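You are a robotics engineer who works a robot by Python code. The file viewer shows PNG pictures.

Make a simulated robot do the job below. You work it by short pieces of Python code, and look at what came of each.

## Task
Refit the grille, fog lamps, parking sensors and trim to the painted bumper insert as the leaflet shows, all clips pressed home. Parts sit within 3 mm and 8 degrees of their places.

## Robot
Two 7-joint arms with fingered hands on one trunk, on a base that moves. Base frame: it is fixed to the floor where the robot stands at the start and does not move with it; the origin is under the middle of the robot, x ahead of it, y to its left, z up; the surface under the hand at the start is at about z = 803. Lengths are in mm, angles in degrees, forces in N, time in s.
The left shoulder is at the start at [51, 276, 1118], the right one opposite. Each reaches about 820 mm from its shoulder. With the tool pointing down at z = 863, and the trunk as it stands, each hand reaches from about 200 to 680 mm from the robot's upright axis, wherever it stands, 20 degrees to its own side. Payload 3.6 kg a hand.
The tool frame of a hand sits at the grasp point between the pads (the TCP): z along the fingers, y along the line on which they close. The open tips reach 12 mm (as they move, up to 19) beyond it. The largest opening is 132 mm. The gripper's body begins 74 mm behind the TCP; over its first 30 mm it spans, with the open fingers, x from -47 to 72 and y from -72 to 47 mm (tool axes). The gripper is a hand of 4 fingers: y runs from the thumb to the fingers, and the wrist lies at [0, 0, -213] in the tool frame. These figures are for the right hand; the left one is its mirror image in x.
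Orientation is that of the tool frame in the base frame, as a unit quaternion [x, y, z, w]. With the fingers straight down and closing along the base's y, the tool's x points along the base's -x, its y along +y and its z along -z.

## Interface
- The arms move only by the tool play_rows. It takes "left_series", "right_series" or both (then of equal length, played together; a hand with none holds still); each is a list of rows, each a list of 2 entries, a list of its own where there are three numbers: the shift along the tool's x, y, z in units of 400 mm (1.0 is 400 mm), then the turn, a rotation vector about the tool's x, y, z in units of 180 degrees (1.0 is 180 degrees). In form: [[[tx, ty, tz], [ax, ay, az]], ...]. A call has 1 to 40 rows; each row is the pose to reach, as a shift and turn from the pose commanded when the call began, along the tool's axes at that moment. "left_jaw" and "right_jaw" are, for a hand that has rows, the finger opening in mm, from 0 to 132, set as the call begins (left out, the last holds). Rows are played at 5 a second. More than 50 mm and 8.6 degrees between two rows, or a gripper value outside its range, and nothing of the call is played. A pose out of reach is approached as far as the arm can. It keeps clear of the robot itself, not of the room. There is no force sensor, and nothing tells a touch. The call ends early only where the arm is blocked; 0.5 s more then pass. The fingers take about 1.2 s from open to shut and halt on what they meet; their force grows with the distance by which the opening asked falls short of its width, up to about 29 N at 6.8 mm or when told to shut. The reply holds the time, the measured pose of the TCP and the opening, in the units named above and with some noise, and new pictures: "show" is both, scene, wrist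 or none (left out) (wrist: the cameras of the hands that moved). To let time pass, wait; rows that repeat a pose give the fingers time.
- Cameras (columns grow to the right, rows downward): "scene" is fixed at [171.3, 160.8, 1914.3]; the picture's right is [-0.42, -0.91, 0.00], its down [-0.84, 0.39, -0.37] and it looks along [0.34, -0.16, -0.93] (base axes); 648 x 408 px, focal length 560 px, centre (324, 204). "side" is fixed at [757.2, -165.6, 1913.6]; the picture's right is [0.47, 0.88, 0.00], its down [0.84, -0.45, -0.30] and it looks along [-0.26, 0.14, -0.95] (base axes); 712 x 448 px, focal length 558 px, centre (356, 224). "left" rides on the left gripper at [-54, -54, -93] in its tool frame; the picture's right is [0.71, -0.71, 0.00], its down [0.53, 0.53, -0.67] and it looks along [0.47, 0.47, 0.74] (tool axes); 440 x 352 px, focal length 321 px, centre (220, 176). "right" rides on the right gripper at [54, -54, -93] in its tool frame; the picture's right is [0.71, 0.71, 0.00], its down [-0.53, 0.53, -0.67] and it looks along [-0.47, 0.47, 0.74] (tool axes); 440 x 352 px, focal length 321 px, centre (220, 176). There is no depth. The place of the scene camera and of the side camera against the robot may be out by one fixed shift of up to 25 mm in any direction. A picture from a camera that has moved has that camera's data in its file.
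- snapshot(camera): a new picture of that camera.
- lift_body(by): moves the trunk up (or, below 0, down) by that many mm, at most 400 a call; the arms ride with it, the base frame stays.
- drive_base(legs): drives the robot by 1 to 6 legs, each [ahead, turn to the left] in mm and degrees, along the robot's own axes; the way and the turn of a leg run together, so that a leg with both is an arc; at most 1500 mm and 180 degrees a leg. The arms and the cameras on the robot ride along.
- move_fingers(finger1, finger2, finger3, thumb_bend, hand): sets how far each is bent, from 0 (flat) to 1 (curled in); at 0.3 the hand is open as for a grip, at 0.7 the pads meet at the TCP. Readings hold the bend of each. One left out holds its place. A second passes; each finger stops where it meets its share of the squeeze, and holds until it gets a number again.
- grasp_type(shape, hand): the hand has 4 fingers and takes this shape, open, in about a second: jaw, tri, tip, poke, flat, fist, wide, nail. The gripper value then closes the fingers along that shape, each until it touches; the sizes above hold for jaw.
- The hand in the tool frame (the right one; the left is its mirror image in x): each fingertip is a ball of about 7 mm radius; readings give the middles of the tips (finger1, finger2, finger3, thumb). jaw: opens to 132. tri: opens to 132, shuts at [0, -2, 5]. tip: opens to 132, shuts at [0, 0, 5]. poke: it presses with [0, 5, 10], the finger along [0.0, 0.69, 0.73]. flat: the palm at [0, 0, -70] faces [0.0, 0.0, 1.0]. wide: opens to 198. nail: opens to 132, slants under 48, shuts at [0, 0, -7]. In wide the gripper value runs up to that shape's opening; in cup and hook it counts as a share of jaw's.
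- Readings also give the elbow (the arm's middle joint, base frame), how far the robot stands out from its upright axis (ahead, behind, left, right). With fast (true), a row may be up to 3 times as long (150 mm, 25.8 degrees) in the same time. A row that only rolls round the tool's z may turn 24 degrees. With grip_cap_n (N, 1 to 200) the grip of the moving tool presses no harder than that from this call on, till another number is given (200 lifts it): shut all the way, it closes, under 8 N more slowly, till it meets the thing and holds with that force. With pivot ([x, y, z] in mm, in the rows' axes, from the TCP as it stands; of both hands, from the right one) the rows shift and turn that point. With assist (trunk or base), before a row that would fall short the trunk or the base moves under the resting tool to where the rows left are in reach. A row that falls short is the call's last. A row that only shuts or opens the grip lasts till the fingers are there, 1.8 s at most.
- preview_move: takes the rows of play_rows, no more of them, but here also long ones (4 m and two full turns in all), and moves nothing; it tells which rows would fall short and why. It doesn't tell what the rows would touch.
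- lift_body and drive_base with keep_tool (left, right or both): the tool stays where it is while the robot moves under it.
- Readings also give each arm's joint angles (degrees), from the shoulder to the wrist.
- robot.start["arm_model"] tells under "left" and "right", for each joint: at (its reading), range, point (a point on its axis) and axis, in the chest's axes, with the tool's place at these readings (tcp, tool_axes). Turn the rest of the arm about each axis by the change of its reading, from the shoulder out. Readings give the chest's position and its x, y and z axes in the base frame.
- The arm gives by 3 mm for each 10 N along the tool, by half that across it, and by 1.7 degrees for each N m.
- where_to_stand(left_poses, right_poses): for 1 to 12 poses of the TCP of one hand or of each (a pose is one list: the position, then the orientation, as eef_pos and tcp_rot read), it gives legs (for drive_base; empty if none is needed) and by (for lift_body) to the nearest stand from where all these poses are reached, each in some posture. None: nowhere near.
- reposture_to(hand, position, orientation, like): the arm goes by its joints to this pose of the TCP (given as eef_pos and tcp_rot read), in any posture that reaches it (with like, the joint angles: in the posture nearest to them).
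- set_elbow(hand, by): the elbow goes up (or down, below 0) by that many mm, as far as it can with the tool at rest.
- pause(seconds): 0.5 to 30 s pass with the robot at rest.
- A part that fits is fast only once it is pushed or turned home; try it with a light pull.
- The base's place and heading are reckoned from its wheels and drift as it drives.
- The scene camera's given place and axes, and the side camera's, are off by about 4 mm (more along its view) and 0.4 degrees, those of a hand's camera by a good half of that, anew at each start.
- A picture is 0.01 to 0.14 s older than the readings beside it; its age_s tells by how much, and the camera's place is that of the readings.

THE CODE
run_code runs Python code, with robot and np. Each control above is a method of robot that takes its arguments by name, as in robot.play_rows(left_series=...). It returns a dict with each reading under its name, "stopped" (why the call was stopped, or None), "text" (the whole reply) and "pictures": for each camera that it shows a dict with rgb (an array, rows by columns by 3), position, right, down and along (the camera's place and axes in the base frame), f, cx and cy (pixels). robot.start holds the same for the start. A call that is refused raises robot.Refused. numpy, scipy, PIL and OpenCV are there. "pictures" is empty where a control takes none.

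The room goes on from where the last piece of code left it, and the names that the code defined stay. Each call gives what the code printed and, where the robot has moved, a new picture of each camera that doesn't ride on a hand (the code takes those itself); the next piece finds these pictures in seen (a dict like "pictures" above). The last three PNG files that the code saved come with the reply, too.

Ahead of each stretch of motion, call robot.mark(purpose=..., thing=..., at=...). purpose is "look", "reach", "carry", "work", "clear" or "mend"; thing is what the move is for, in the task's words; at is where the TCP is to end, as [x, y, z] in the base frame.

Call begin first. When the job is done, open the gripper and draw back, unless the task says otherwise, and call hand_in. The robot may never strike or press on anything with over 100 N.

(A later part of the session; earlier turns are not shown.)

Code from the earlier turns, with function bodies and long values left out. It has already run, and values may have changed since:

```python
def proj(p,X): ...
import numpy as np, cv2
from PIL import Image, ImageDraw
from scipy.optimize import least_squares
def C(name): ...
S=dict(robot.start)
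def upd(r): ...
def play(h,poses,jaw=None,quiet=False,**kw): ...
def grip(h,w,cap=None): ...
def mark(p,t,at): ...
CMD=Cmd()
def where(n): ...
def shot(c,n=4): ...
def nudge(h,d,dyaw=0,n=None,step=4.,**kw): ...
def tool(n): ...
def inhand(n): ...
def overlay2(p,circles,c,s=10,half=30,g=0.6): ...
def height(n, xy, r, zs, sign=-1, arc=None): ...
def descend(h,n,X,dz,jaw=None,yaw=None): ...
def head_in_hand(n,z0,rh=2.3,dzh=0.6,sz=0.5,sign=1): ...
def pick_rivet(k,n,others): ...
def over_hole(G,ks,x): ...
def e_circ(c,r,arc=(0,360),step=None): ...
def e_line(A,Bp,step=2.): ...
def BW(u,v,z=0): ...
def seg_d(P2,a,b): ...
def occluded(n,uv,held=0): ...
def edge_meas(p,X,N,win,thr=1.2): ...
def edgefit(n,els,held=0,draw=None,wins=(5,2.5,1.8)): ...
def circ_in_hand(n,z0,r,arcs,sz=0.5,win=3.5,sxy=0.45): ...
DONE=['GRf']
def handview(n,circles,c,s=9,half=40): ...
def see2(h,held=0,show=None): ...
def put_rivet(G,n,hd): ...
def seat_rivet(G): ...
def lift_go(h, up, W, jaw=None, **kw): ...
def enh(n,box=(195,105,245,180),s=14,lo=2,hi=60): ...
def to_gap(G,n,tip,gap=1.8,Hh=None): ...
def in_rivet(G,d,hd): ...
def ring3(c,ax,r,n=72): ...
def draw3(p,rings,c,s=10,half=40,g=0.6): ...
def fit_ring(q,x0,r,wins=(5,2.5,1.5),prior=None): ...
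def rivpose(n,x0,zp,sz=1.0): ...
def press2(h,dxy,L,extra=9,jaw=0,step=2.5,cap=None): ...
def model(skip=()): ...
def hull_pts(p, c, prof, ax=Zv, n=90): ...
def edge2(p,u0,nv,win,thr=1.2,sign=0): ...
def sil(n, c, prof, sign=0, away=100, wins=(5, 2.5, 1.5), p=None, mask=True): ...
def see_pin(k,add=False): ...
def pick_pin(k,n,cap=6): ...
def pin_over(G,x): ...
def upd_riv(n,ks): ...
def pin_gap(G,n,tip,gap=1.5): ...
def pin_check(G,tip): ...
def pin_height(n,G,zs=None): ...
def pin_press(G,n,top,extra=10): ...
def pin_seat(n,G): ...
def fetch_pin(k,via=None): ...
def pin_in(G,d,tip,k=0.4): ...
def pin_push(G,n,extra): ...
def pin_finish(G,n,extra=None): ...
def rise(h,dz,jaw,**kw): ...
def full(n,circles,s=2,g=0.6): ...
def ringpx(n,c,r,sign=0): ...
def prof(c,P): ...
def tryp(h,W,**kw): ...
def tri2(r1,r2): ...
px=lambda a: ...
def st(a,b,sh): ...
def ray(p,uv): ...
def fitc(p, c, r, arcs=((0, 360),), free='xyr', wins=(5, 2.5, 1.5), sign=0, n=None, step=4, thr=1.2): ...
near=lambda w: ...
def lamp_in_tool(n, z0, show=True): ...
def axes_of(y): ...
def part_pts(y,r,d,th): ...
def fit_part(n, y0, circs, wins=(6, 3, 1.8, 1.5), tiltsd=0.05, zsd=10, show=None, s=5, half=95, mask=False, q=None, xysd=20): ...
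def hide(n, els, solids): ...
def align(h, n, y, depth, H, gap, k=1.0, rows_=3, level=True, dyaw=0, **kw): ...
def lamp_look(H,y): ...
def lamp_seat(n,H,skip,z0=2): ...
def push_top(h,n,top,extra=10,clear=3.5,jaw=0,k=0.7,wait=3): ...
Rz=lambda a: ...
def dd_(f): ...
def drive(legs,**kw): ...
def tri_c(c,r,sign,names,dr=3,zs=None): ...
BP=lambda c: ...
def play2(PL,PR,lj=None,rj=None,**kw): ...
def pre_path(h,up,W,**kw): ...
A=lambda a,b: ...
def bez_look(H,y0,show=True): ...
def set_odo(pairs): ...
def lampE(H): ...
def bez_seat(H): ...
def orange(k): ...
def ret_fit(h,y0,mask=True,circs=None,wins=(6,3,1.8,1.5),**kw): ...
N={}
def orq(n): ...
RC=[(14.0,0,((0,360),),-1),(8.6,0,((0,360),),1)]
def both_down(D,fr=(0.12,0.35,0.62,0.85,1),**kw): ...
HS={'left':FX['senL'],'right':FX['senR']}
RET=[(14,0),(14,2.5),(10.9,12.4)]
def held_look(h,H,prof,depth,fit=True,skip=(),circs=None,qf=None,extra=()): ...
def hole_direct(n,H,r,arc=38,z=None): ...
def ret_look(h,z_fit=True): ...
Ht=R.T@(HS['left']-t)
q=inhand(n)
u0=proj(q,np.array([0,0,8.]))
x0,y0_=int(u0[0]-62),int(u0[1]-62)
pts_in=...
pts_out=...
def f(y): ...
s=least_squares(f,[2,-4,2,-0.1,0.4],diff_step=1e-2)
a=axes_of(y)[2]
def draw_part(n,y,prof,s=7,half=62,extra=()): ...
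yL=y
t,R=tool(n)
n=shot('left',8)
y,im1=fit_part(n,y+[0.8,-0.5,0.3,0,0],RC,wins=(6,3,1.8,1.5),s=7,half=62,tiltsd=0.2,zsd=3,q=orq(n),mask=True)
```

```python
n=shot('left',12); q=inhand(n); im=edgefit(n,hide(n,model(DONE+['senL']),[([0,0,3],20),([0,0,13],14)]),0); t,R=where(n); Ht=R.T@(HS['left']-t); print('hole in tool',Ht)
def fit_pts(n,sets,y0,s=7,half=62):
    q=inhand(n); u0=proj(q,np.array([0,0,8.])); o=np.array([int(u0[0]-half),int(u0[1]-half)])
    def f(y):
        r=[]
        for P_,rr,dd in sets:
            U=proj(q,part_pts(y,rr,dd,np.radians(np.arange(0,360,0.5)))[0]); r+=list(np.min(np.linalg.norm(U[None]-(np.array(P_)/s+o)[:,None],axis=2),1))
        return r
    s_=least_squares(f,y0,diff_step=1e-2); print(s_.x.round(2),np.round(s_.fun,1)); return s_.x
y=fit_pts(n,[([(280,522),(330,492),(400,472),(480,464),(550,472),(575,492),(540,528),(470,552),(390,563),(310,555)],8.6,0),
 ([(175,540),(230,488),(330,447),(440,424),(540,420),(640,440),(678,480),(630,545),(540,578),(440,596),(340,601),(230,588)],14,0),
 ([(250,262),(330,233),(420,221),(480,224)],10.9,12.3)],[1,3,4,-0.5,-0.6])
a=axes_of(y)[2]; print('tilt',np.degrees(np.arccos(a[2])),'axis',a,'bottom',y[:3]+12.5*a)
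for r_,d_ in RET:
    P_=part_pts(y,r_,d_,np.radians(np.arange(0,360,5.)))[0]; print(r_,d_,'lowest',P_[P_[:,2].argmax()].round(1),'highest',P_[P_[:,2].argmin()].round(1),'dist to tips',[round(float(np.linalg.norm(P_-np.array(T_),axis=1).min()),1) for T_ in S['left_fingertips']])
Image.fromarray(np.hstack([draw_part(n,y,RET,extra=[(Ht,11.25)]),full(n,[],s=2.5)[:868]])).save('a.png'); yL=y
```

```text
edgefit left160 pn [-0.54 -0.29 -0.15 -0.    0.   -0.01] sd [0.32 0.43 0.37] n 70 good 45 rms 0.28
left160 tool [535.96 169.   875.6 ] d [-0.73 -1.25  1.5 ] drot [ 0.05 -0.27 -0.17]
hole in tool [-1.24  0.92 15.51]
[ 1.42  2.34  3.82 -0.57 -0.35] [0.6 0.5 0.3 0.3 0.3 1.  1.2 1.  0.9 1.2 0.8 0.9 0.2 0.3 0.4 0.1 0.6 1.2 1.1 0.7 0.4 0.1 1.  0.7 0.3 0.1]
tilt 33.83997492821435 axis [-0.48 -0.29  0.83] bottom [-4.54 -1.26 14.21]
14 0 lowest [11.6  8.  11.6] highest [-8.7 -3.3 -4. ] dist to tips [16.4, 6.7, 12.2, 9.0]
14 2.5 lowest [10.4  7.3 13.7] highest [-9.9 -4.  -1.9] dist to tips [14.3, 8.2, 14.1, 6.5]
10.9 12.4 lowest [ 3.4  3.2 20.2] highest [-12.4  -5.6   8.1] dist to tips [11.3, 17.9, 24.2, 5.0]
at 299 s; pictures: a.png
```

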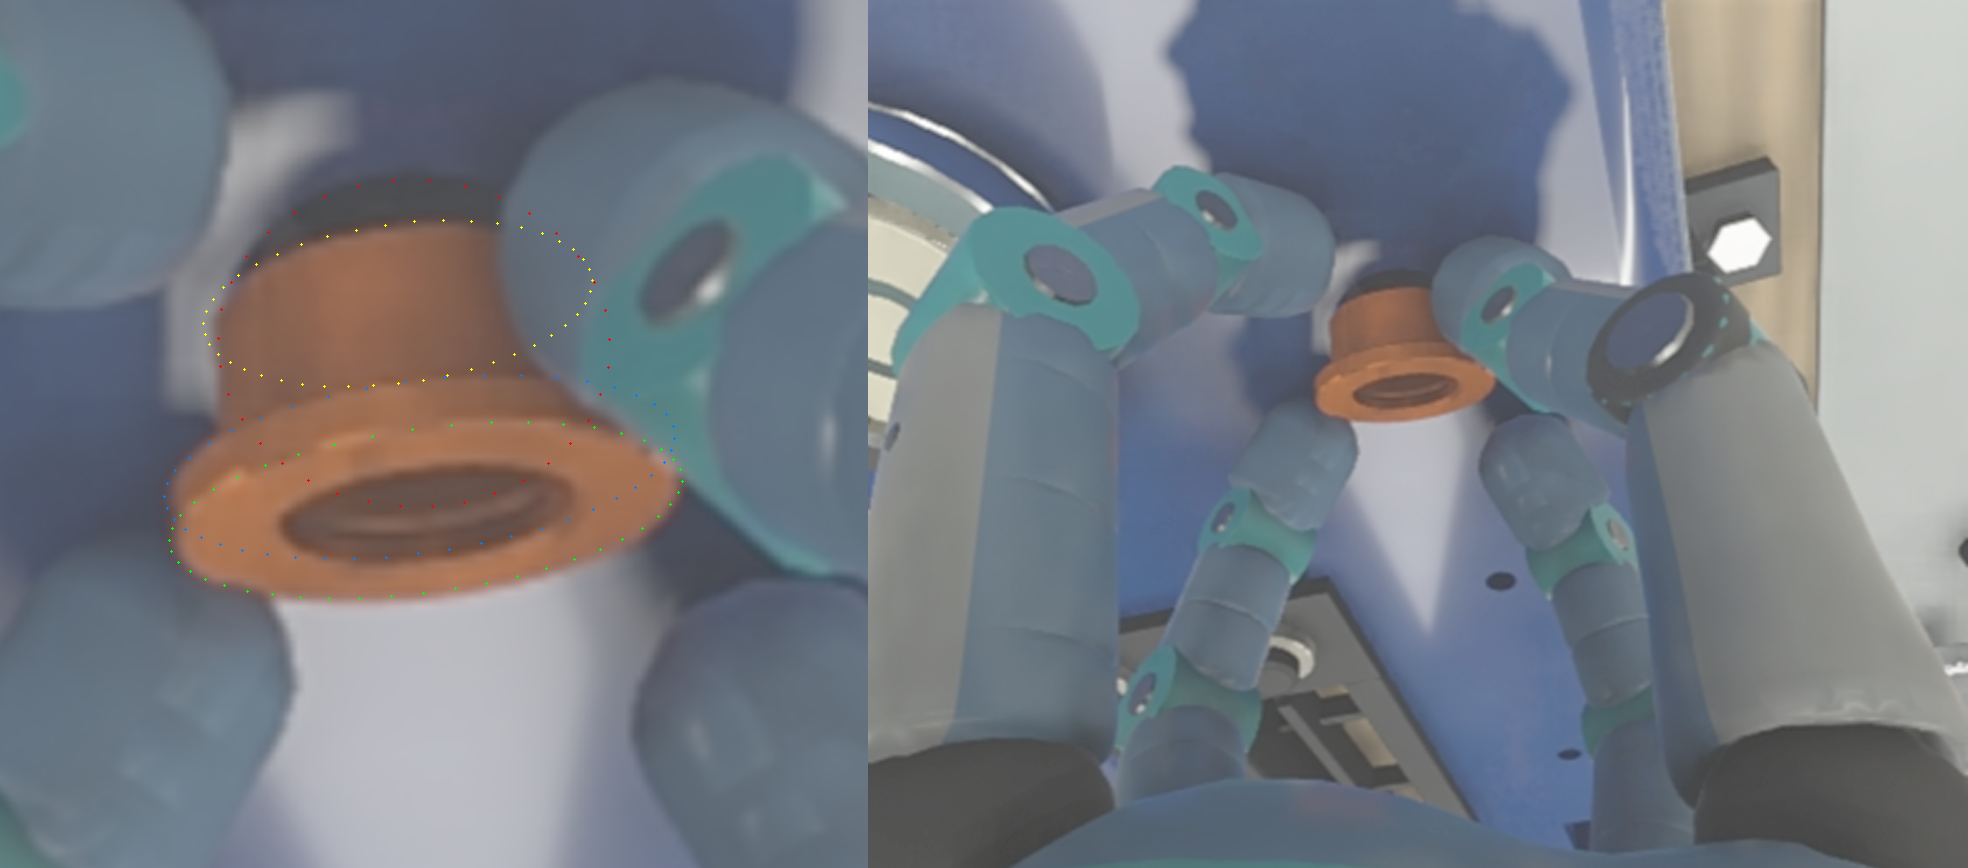

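```python
nudge('left',[0,0,9.0],n=3); print(S['left_fingertips'])
n=shot('left',10); im=edgefit(n,hide(n,model(DONE+['senL']),[([0,0,3],20),([0,0,13],14)]),0); t,R=where(n); Ht=R.T@(HS['left']-t); print('hole in tool',Ht)
Image.fromarray(np.hstack([draw_part(n,yL,RET,extra=[(Ht,11.25)]),full(n,[],s=2.5)[:868]])).save('a.png')
```

```text
left t 300.4 pos [536.86 169.54 882.7 ] err [ 0.18 -0.71 -0.39] rot err [-0.03  0.16 -0.21] yaw -160.2 w 12.4 stop None
[[-24.7, 0.0, 5.2], [-0.3, 21.0, 6.8], [25.0, -0.6, 5.3], [-0.3, -12.2, 6.8]]
edgefit left161 pn [-0.73  0.02  0.15  0.    0.03 -0.01] sd [0.32 0.42 0.39] n 67 good 38 rms 0.23
left161 tool [534.92 169.25 882.59] d [-1.76 -1.   -0.51] drot [ 0.04  0.17 -0.21]
hole in tool [-0.6  -0.1  22.51]
at 300 s; pictures: scene, side, a.png
```

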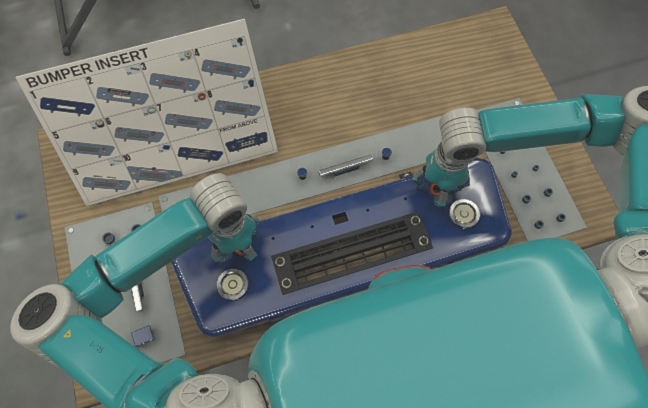

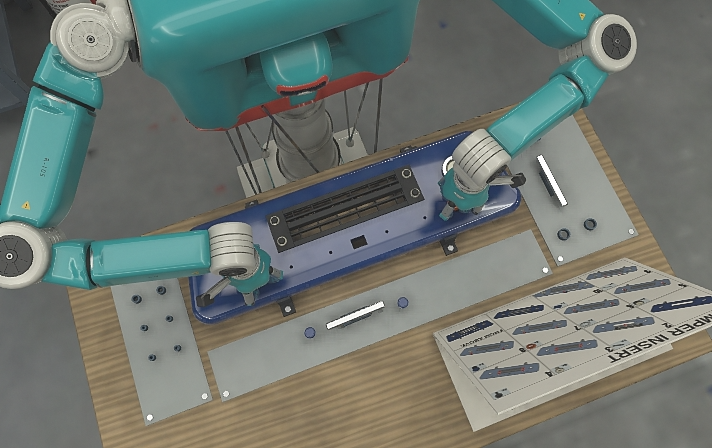

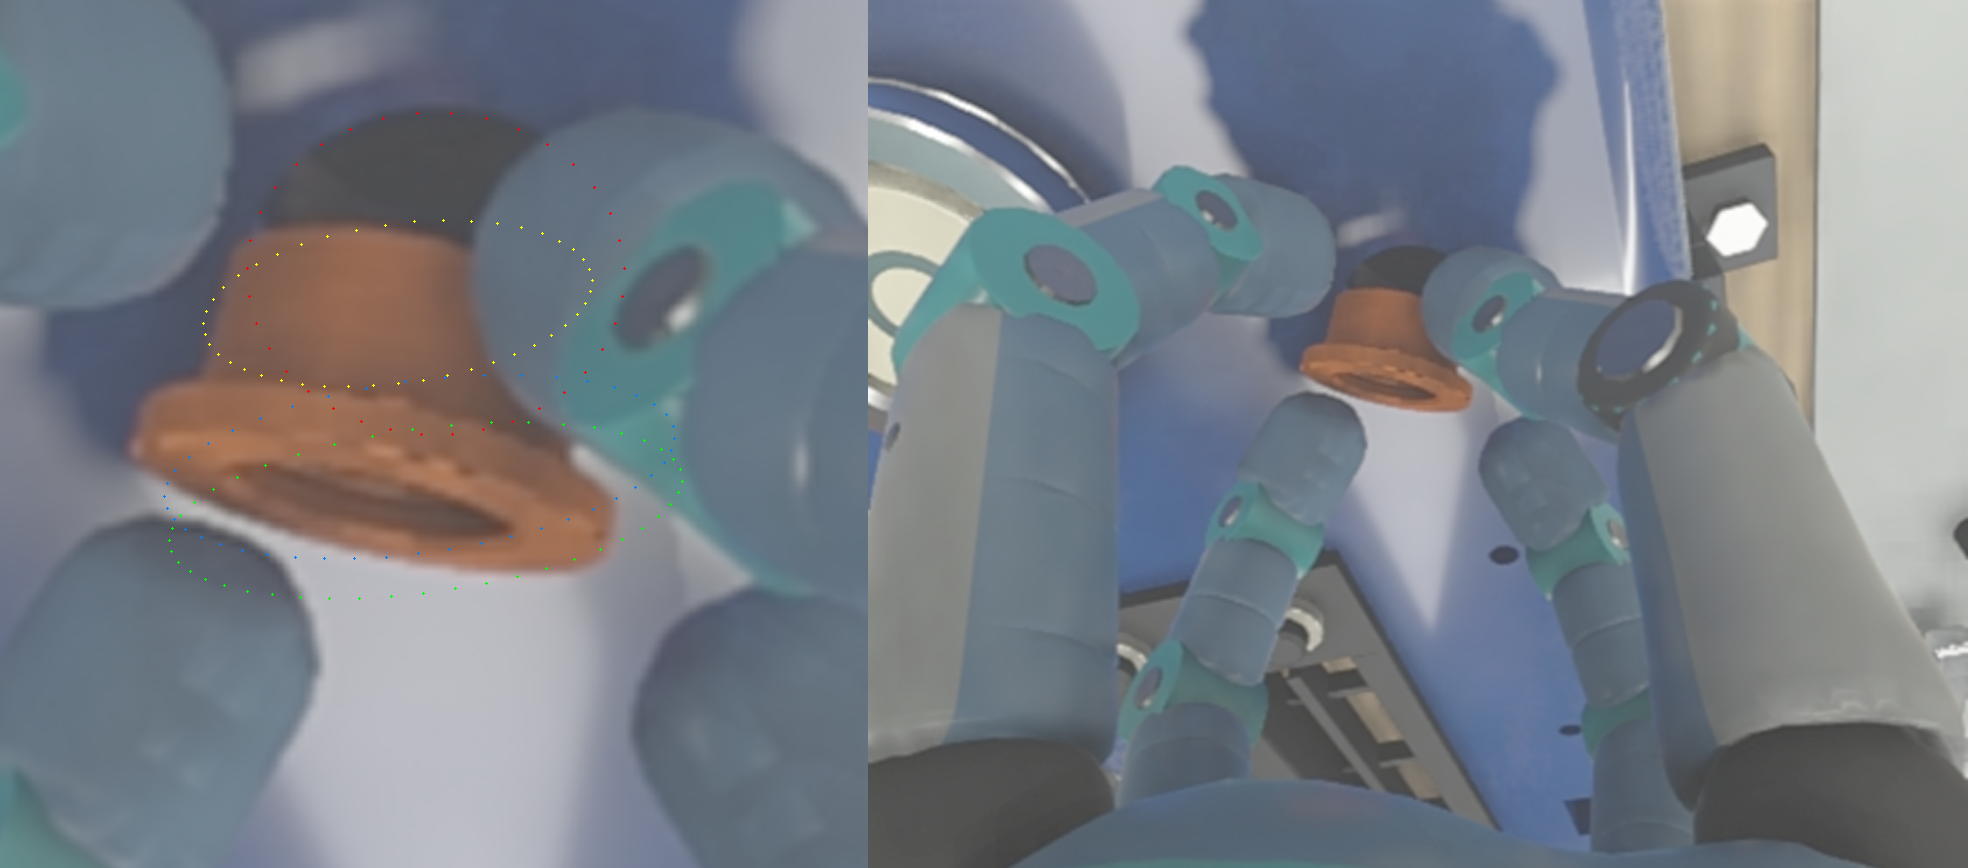

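```python
print(S['left_fingertips'],S['left_bend'])
n=shot('left',16); im=edgefit(n,hide(n,model(DONE+['senL']),[([0,0,3],20),([0,0,13],14)]),0); t,R=where(n); Ht=R.T@(HS['left']-t); print(Ht)
from scipy.optimize import least_squares as lsq
def fit_pts(n,sets,y0,s=7,half=62):
    q=inhand(n); u0=proj(q,np.array([0,0,8.])); o=np.array([int(u0[0]-half),int(u0[1]-half)])
    def f(y):
        r=[]
        for P_,rr,dd in sets:
            U=proj(q,part_pts(y,rr,dd,np.radians(np.arange(0,361,2.)))[0]); Q=np.array(P_)/s+o
            A_=U[:-1]; D_=U[1:]-U[:-1]; k=np.clip(np.sum((Q[:,None]-A_)*D_,2)/np.sum(D_*D_,1),0,1)
            r+=list(np.min(np.linalg.norm(Q[:,None]-(A_+k[...,None]*D_),axis=2),1))
        return r
    s_=lsq(f,y0); print(s_.x.round(2),np.round(s_.fun,1)); return s_.x
sets=[([(228,470),(300,463),(400,482),(480,510),(512,533),(450,535),(360,522),(280,497)],8.6,0),
 ([(138,450),(170,432),(260,430),(380,450),(480,480),(570,522),(600,555),(560,571),(470,570),(350,550),(240,515),(170,482)],14,0),
 ([(165,385),(250,380),(350,388),(440,408),(520,438),(580,475)],14,2.5),
 ([(250,232),(320,224),(400,231),(460,243)],10.9,12.3)]
y=fit_pts(n,sets,[-2,3,10,-0.5,-0.9])
a=axes_of(y)[2]; print('tilt',np.degrees(np.arccos(a[2])),'axis',a,'bottom',y[:3]+12.5*a)
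for r_,d_ in RET:
    P_=part_pts(y,r_,d_,np.radians(np.arange(0,360,5.)))[0]; print(r_,d_,'lowest',P_[P_[:,2].argmax()].round(1),'highest',P_[P_[:,2].argmin()].round(1),'dist to tips',[round(float(np.linalg.norm(P_-np.array(T_),axis=1).min()),1) for T_ in S['left_fingertips']])
Image.fromarray(draw_part(n,y,RET,extra=[(Ht,11.25)])).save('a.png'); yL=y
ns=shot('side',10); nc=shot('scene',10)
Image.fromarray(np.hstack([overlay2(C(k),[(HS['left'],11.25)],HS['left']+[0,0,8],16,25,0.7) for k in(ns,nc)])).save('b.png')
```

```text
[[-24.7, 0.0, 5.2], [-0.3, 21.0, 6.8], [25.0, -0.6, 5.3], [-0.3, -12.2, 6.8]] [0.59, 0.61, 0.59, 0.69]
edgefit left162 pn [-0.73  0.02  0.15 -0.    0.03 -0.01] sd [0.32 0.42 0.39] n 67 good 38 rms 0.22
left162 tool [534.92 169.25 882.59] d [-1.77 -1.   -0.51] drot [ 0.04  0.17 -0.21]
[-0.6  -0.1  22.51]
[-3.55  0.89  0.2  -1.01 -1.63] [1.  1.2 1.4 2.1 1.  0.3 0.  0.5 2.9 0.7 0.4 0.3 0.6 2.2 2.2 0.1 0.9 1.  0.1 0.9 0.3 1.1 2.  1.8 0.6 1.7 0.1 0.2 1.3 1.4]
tilt 62.45667258043955 axis [-0.47 -0.75  0.46] bottom [-9.37 -8.54  5.98]
14 0 lowest [ 0.2  6.2 12.6] highest [ -7.3  -4.4 -12.2] dist to tips [13.3, 13.9, 16.6, 12.2]
14 2.5 lowest [-0.9  4.3 13.8] highest [ -8.5  -6.3 -11.1] dist to tips [10.9, 16.3, 18.2, 9.9]
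10.9 12.4 lowest [-6.4 -4.4 15.6] highest [-12.3 -12.6  -3.7] dist to tips [6.7, 26.6, 27.6, 1.5]
at 300 s; pictures: a.png, b.png
```

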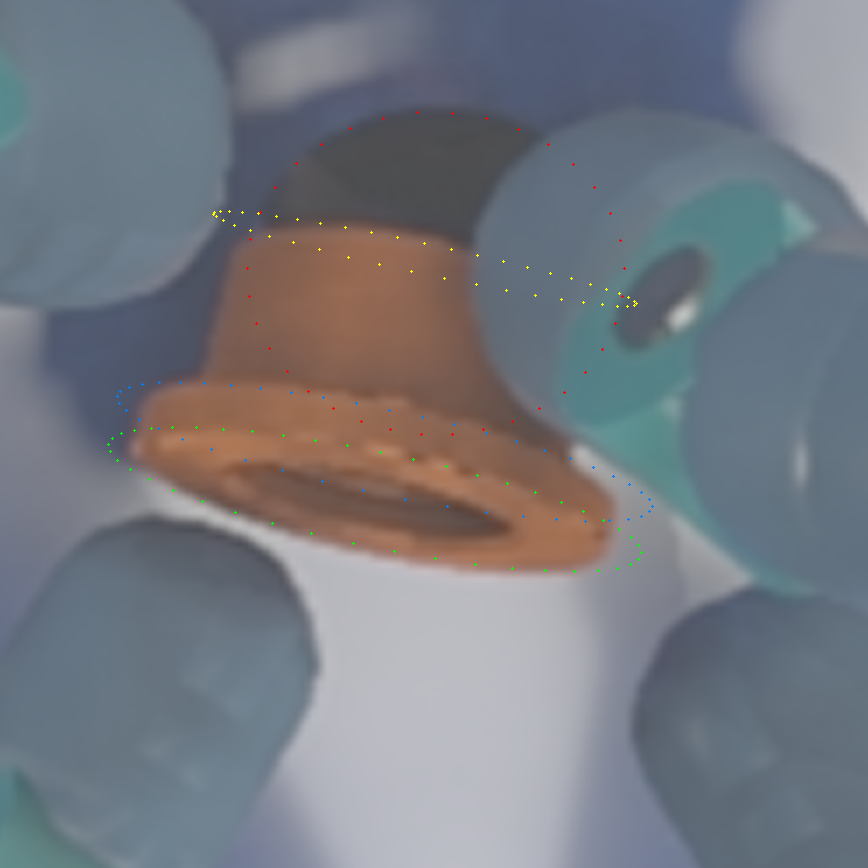

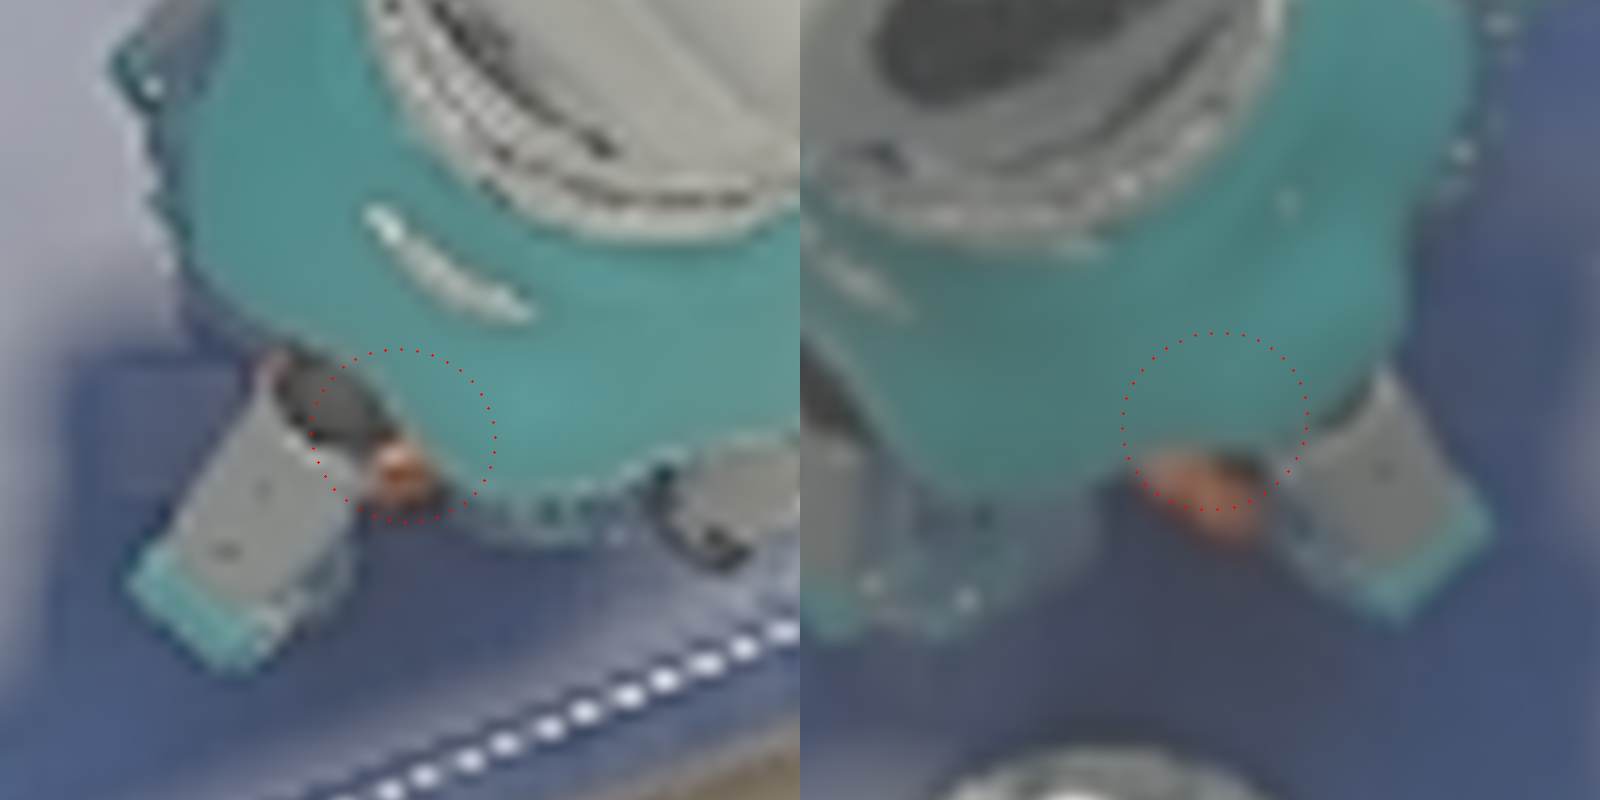

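```python
def solid_pts(y,prof,m=120):
    return [part_pts(y,r_,d_,np.radians(np.arange(0,360,360/m)))[0] for r_,d_ in prof]
def sdist(P_,Q):
    hull=cv2.convexHull(P_.astype(np.float32)); return np.array([-cv2.pointPolygonTest(hull,(float(a[0]),float(a[1])),True) for a in Q])
def fit_sil(n,y0,flange,tube,bore,s=7,half=62):
    q=inhand(n); u0=proj(q,np.array([0,0,8.])); o=np.array([int(u0[0]-half),int(u0[1]-half)]); cv=lambda P_:(np.array(P_)/s+o)*100
    def f(y):
        F=proj(q,np.concatenate(solid_pts(y,[(14,0.3),(14,2.5),(13.7,0)])))*100; T_=proj(q,np.concatenate(solid_pts(y,[(10.9,2.5),(10.9,11.8),(10.3,12.5)])))*100; Bo=proj(q,solid_pts(y,[(8.6,0)])[0])*100
        return np.r_[sdist(F,cv(flange)),sdist(T_,cv(tube)),0.6*sdist(Bo,cv(bore))]/100
    def J(y):
        f0=f(y); return np.stack([(f(y+e)-f0)/np.abs(e).sum() for e in np.diag([0.05,0.05,0.05,0.005,0.005])],1)
    s_=lsq(f,y0,jac=J); print(s_.x.round(2),np.round(s_.fun,1)); return s_.x
y=fit_sil(n,[2.6,7.6,11.5,-0.8,-1.2],[(132,448),(143,405),(170,482),(240,515),(350,550),(470,570),(560,573),(605,555),(614,515),(580,470),(190,382)],
  [(205,370),(222,300),(237,242),(320,224),(400,231),(460,243)],[(226,470),(300,463),(400,482),(480,510),(514,533),(450,535),(360,522),(280,497)])
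def report(y,Ht):
    a=axes_of(y)[2]; print('tilt',np.degrees(np.arccos(a[2])).round(1),'axis',a.round(2),'bottom',(y[:3]+12.5*a).round(1),'CoM',(y[:3]+4.8*a).round(1))
    for (r_,d_),P_ in zip(RET,solid_pts(y,RET)):
        print(r_,d_,'lowest',P_[P_[:,2].argmax()].round(1),'highest',P_[P_[:,2].argmin()].round(1),'to tips',[round(float(np.linalg.norm(P_-np.array(T_),axis=1).min()),1) for T_ in S['left_fingertips']])
    P_=np.concatenate(solid_pts(y,[(14,0),(14,2.5)]+[(10.9,d_) for d_ in np.arange(2.5,12.6,0.5)])); rho=np.linalg.norm(P_[:,:2]-Ht[:2],axis=1); pen=np.minimum(P_[:,2]-Ht[2],rho-11.25)
    k=np.argsort(-pen)[:1]; print('deepest into panel',pen[k].round(1),P_[k].round(1),'to tips',[round(float(np.linalg.norm(P_-np.array(T_),axis=1).min()),1) for T_ in S['left_fingertips']])
report(y,Ht); Image.fromarray(draw_part(n,y,RET,extra=[(Ht,11.25)])).save('a.png'); yL=y
```

```text
[ 0.98  6.27  9.65 -1.18 -2.01] [ 0.5 -0.6  0.1 -0.1  0.  -0.2  0.  -0.3 -1.1 -0.7 -1.  -0.3 -0.7 -0.6  0.8  1.8  2.1  0.4 -1.8 -1.8 -1.6 -0.1 -0.5 -0.3 -0.2]
tilt 66.8 axis [-0.47 -0.79  0.39] bottom [-4.9 -3.6 14.6] CoM [-1.3  2.5 11.5]
14 0 lowest [ 3.9 10.9 22.5] highest [-2.   1.6 -3.2] to tips [17.2, 13.2, 12.7, 14.2]
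14 2.5 lowest [ 2.8  8.9 23.5] highest [-3.1 -0.4 -2.2] to tips [15.1, 15.6, 14.3, 11.7]
10.9 12.4 lowest [-2.5  0.1 24.6] highest [-7.1 -7.2  4.5] to tips [11.5, 24.7, 23.9, 2.2]
deepest into panel [0.1] [[-1.7 11.2 22.7]] to tips [11.5, 13.2, 12.7, 2.2]
at 300 s; pictures: a.png
```

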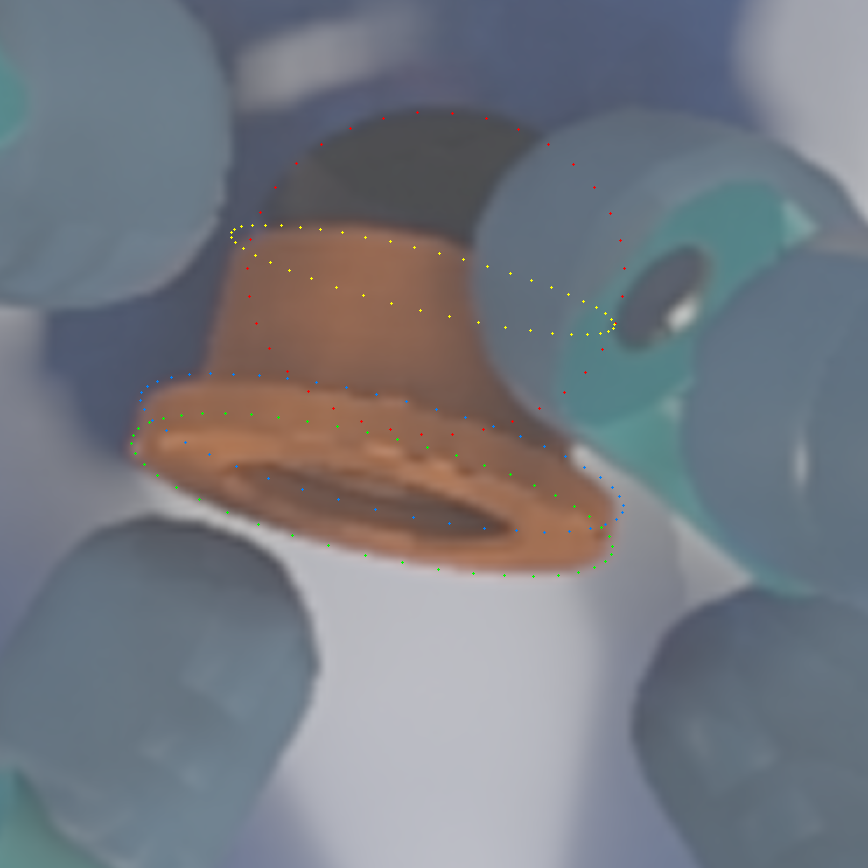

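```python
y=fit_sil(n,[1,6.3,9.7,-0.37,-0.78],[(132,448),(143,405),(170,482),(240,515),(350,550),(470,570),(560,573),(605,555),(614,515),(580,470),(190,382)],
  [(205,370),(222,300),(237,242),(320,224),(400,231),(460,243)],[(226,470),(300,463),(400,482),(480,510),(514,533),(450,535),(360,522),(280,497)])
report(y,Ht); Image.fromarray(draw_part(n,y,RET,extra=[(Ht,11.25)])).save('a.png'); yL=y
```

```text
[ 1.09  6.82  8.98 -0.37 -0.77] [ 0.1 -0.8  0.1  0.3  0.6  0.4  0.3 -0.2 -0.5 -0.3 -0.7 -0.2 -0.2  0.8  0.2  0.4  0.7 -0.3 -0.6 -0.5 -0.5 -0.2 -1.  -0.8 -0.8]
tilt 40.4 axis [-0.28 -0.58  0.76] bottom [-2.5 -0.5 18.5] CoM [-0.3  4.  12.6]
14 0 lowest [ 5.8 16.4 18.1] highest [-3.7 -2.7 -0.1] to tips [14.3, 10.0, 12.0, 10.1]
14 2.5 lowest [ 5.1 14.9 20. ] highest [-4.4 -4.2  1.8] to tips [13.0, 12.4, 13.3, 7.7]
10.9 12.4 lowest [ 1.3  7.  25.5] highest [-6.1 -7.8 11.3] to tips [15.2, 21.9, 22.5, 6.2]
deepest into panel [-0.1] [[-8.6  7.6 22.4]] to tips [13.0, 10.0, 12.0, 5.6]
at 300 s; pictures: a.png
```

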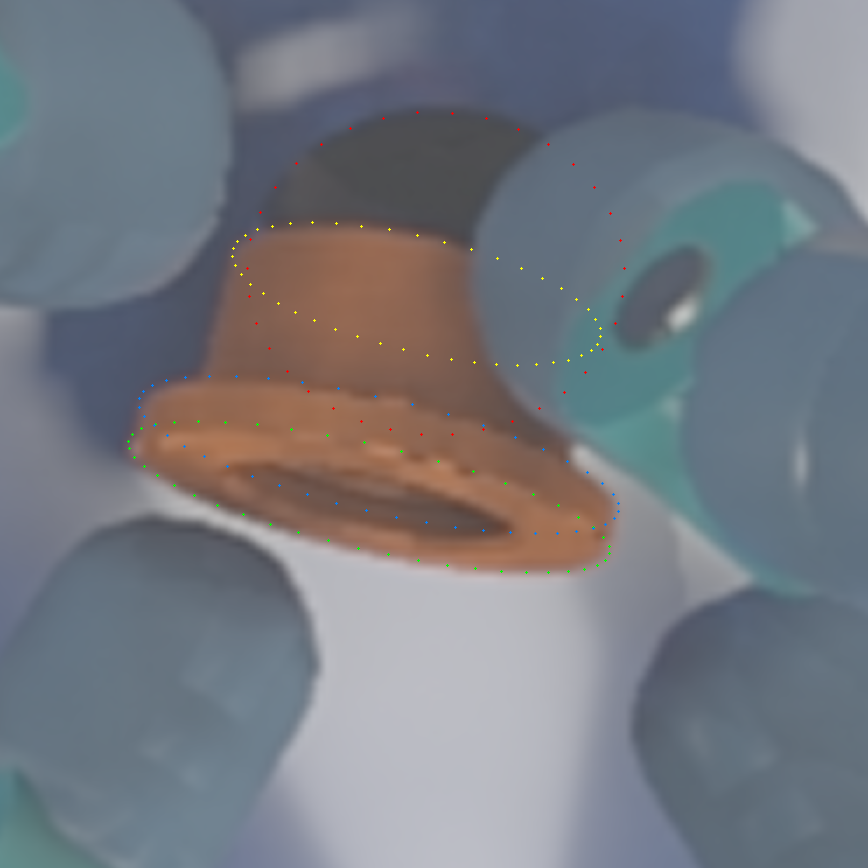

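```python
grip('left',42); print(S['left_fingertips'])
n=shot('left',12); im=edgefit(n,hide(n,model(DONE+['senL']),[([0,0,10],20),([0,0,22],14)]),0); t,R=where(n); Ht=R.T@(HS['left']-t); print(Ht)
Image.fromarray(np.hstack([handview(n,[(Ht,11.25)],[0,0,8],7,62),im[:868]])).save('a.png')
```

```text
left t 301.2 pos [537.07 169.24 882.8 ] err [ 0.38 -1.01 -0.29] rot err [-0.03  0.16 -0.21] yaw -160.2 w 41.3 stop None
[[-28.2, 0.2, 5.1], [0.0, 28.2, 5.4], [27.2, 0.4, 4.7], [-0.4, -26.9, 5.1]]
edgefit left165 pn [-0.71 -0.1   0.05  0.    0.03 -0.01] sd [0.32 0.42 0.39] n 81 good 45 rms 0.23
left165 tool [535.16 168.87 882.54] d [-1.53 -1.38 -0.55] drot [ 0.02  0.15 -0.21]
[-1.04 -0.   22.46]
at 301 s; pictures: scene, side, a.png
```

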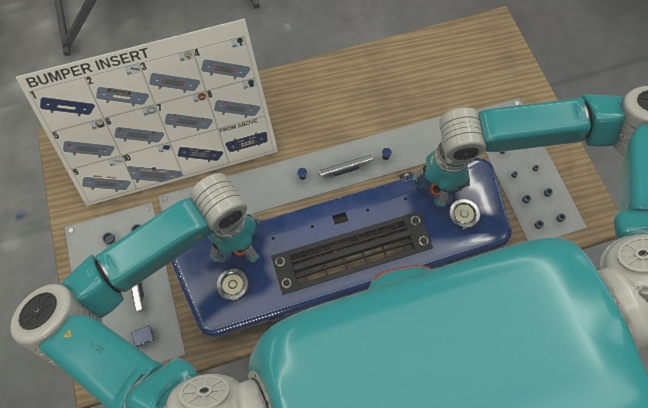

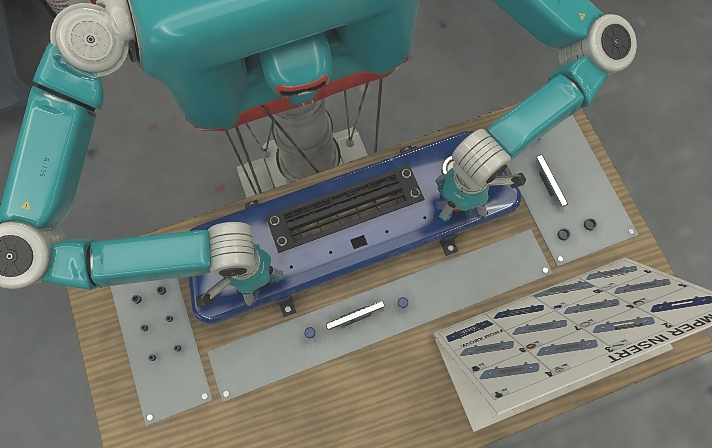

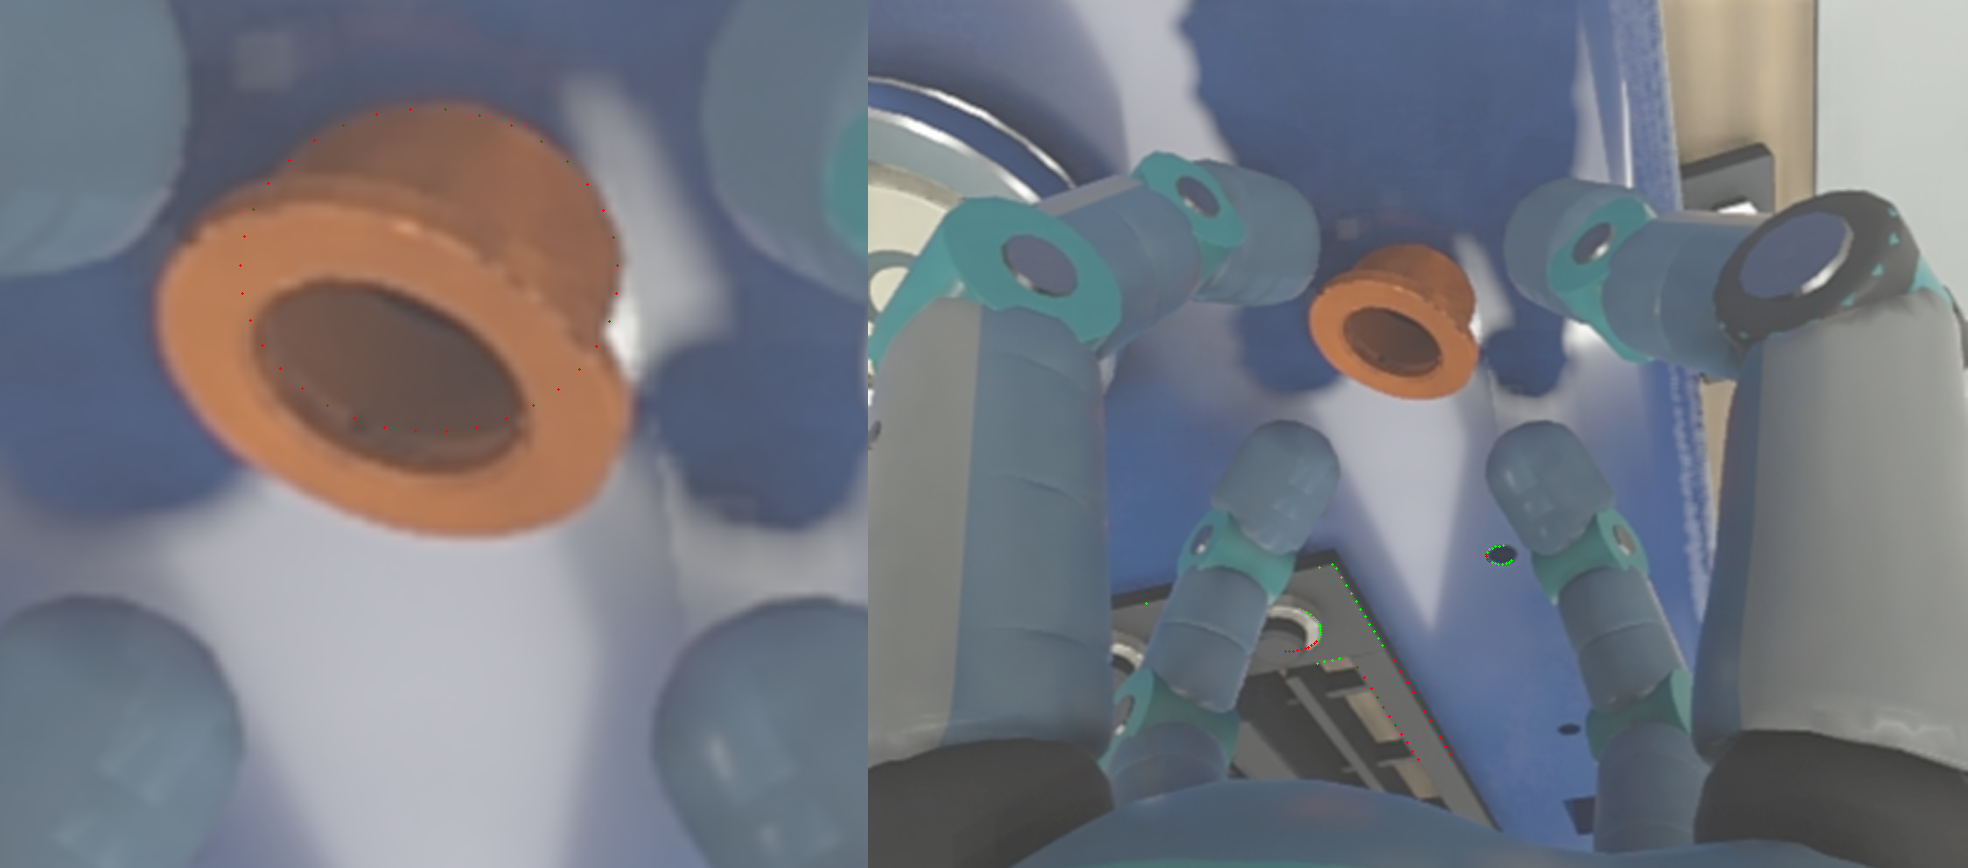

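```python
y=fit_pts(n,[([(250,330),(275,290),(340,277),(420,297),(490,350),(528,420),(500,462),(440,475),(360,455),(285,400)],8.6,0),
 ([(157,310),(190,240),(290,203),(400,225),(520,295),(600,365),(628,420),(590,500),(460,541),(340,515),(240,455),(180,385)],14,0)],[-2,3,14,0.1,-0.38])
y,im1=fit_part(n,y,RC,wins=(3,1.8,1.5),s=7,half=62,tiltsd=0.2,zsd=3,q=orq(n))
report(y,Ht); Image.fromarray(np.hstack([im1,draw_part(n,y,RET,extra=[(Ht,11.25)])])).save('a.png'); yL=y
a=axes_of(y)[2]; dt=-a[:2]/np.linalg.norm(a[:2]); print('low side (tool)',dt,'world',R@np.r_[dt,0],'top-hole',y[:3]-Ht)
```

```text
[-1.53  2.94 14.11  0.03 -0.45] [0.6 0.2 0.3 0.2 0.5 0.1 0.6 0.8 1.1 1.6 0.1 0.2 0.5 0.3 1.4 0.2 1.2 0.3 0.8 1.2 1.  0.5]
part [-1.08  3.52 15.07] tilt [  1.9 -23.9] sd [0.23 0.26 0.48] [0.4 0.5] res [(65, -0.0), (60, 0.55)]
tilt 22.7 axis [ 0.03 -0.39  0.92] bottom [-0.7 -1.3 26.6] CoM [-0.9  1.7 19.5]
14 0 lowest [-2.4 16.4 20.5] highest [ 0.2 -9.3  9.7] to tips [16.3, 19.1, 17.1, 18.1]
14 2.5 lowest [-2.3 15.4 22.8] highest [  0.3 -10.3  12. ] to tips [17.8, 21.5, 18.3, 17.9]
10.9 12.4 lowest [-1.7  8.7 30.7] highest [  0.3 -11.3  22.3] to tips [27.0, 31.9, 27.1, 23.2]
deepest into panel [0.7] [[ 2.  11.5 23.2]] to tips [16.3, 19.1, 17.1, 17.9]
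low side (tool) [-0.08  1.  ] world [-0.96 -0.26  0.  ] top-hole [-0.04  3.52 -7.39]
at 301 s; pictures: a.png
```

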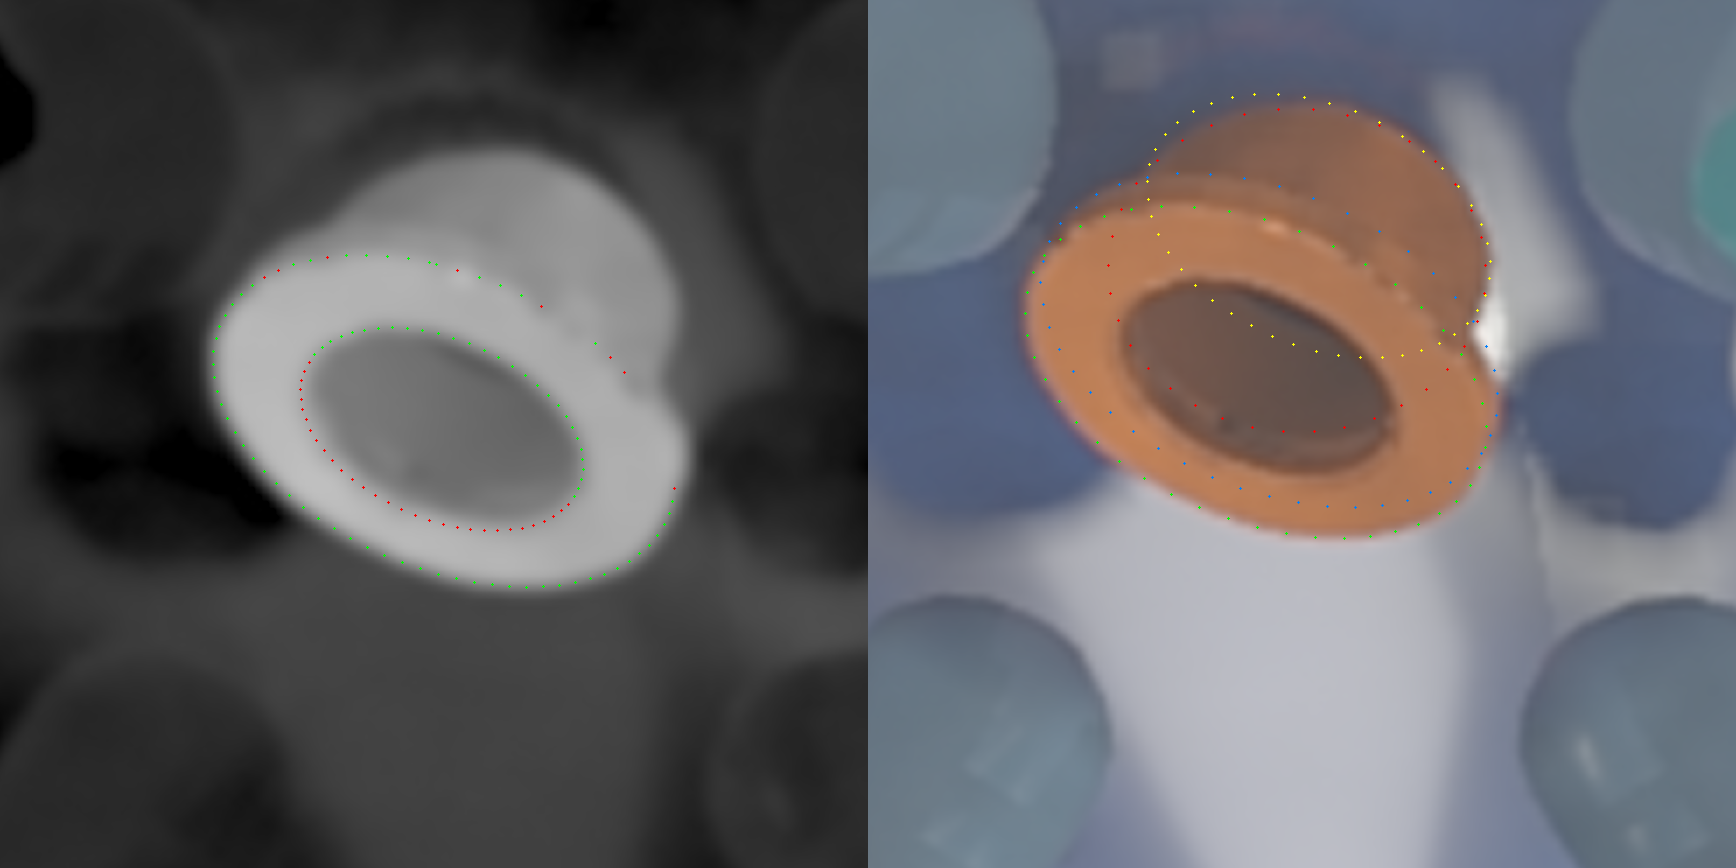

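```python
mark('mend','sensor retainer',HS['left']+[0,0,16])
p0,R0=CMD['left']; T=lambda v:p0+R@np.array(v,float)
play('left',[(T([-1.0,0.2,-3]),R0),(T([-1.4,0.2,-6.5]),R0)],quiet=True)
play('left',[(T([-1.4,0.2,z]),R0) for z in(-6.5,-6,-4,-2.2,-0.8)],jaw=0,grip_cap_n=20); print(S['left_fingertips'])
def peek():
    n=shot('left',10); im=edgefit(n,hide(n,model(DONE+['senL']),[([0,0,10],20),([0,0,22],14)]),0); t,R_=where(n); Ht=R_.T@(HS['left']-t); print('hole in tool',Ht,S['left_fingertips'])
    return n,t,R_,Ht,im
n,t1,R1,Ht1,im=peek(); y1=yL.copy(); y1[:3]+=Ht1-Ht
Image.fromarray(np.hstack([draw_part(n,y1,RET,extra=[(Ht1,11.25)]),im[:868]])).save('a.png')
```

```text
left t 304.7 pos [535.26 170.13 883.2 ] err [-0.76 -1.37 -0.7 ] rot err [-0.03  0.16 -0.21] yaw -160.2 w 0.0 stop None
[[-6.1, -0.3, 6.6], [-0.3, 4.4, 5.9], [6.2, 0.3, 5.0], [-0.6, -3.8, 5.5]]
edgefit left166 pn [-0.09  0.01  0.05 -0.    0.   -0.01] sd [0.38 0.6  0.53] n 29 good 21 rms 0.08
left166 tool [535.14 170.18 883.5 ] d [-0.89 -1.31 -0.4 ] drot [-0.02  0.12 -0.18]
hole in tool [ 0.18  0.43 23.42] [[-6.1, -0.3, 6.6], [-0.3, 4.4, 5.9], [6.2, 0.3, 5.0], [-0.6, -3.8, 5.5]]
at 305 s; pictures: scene, side, a.png
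```

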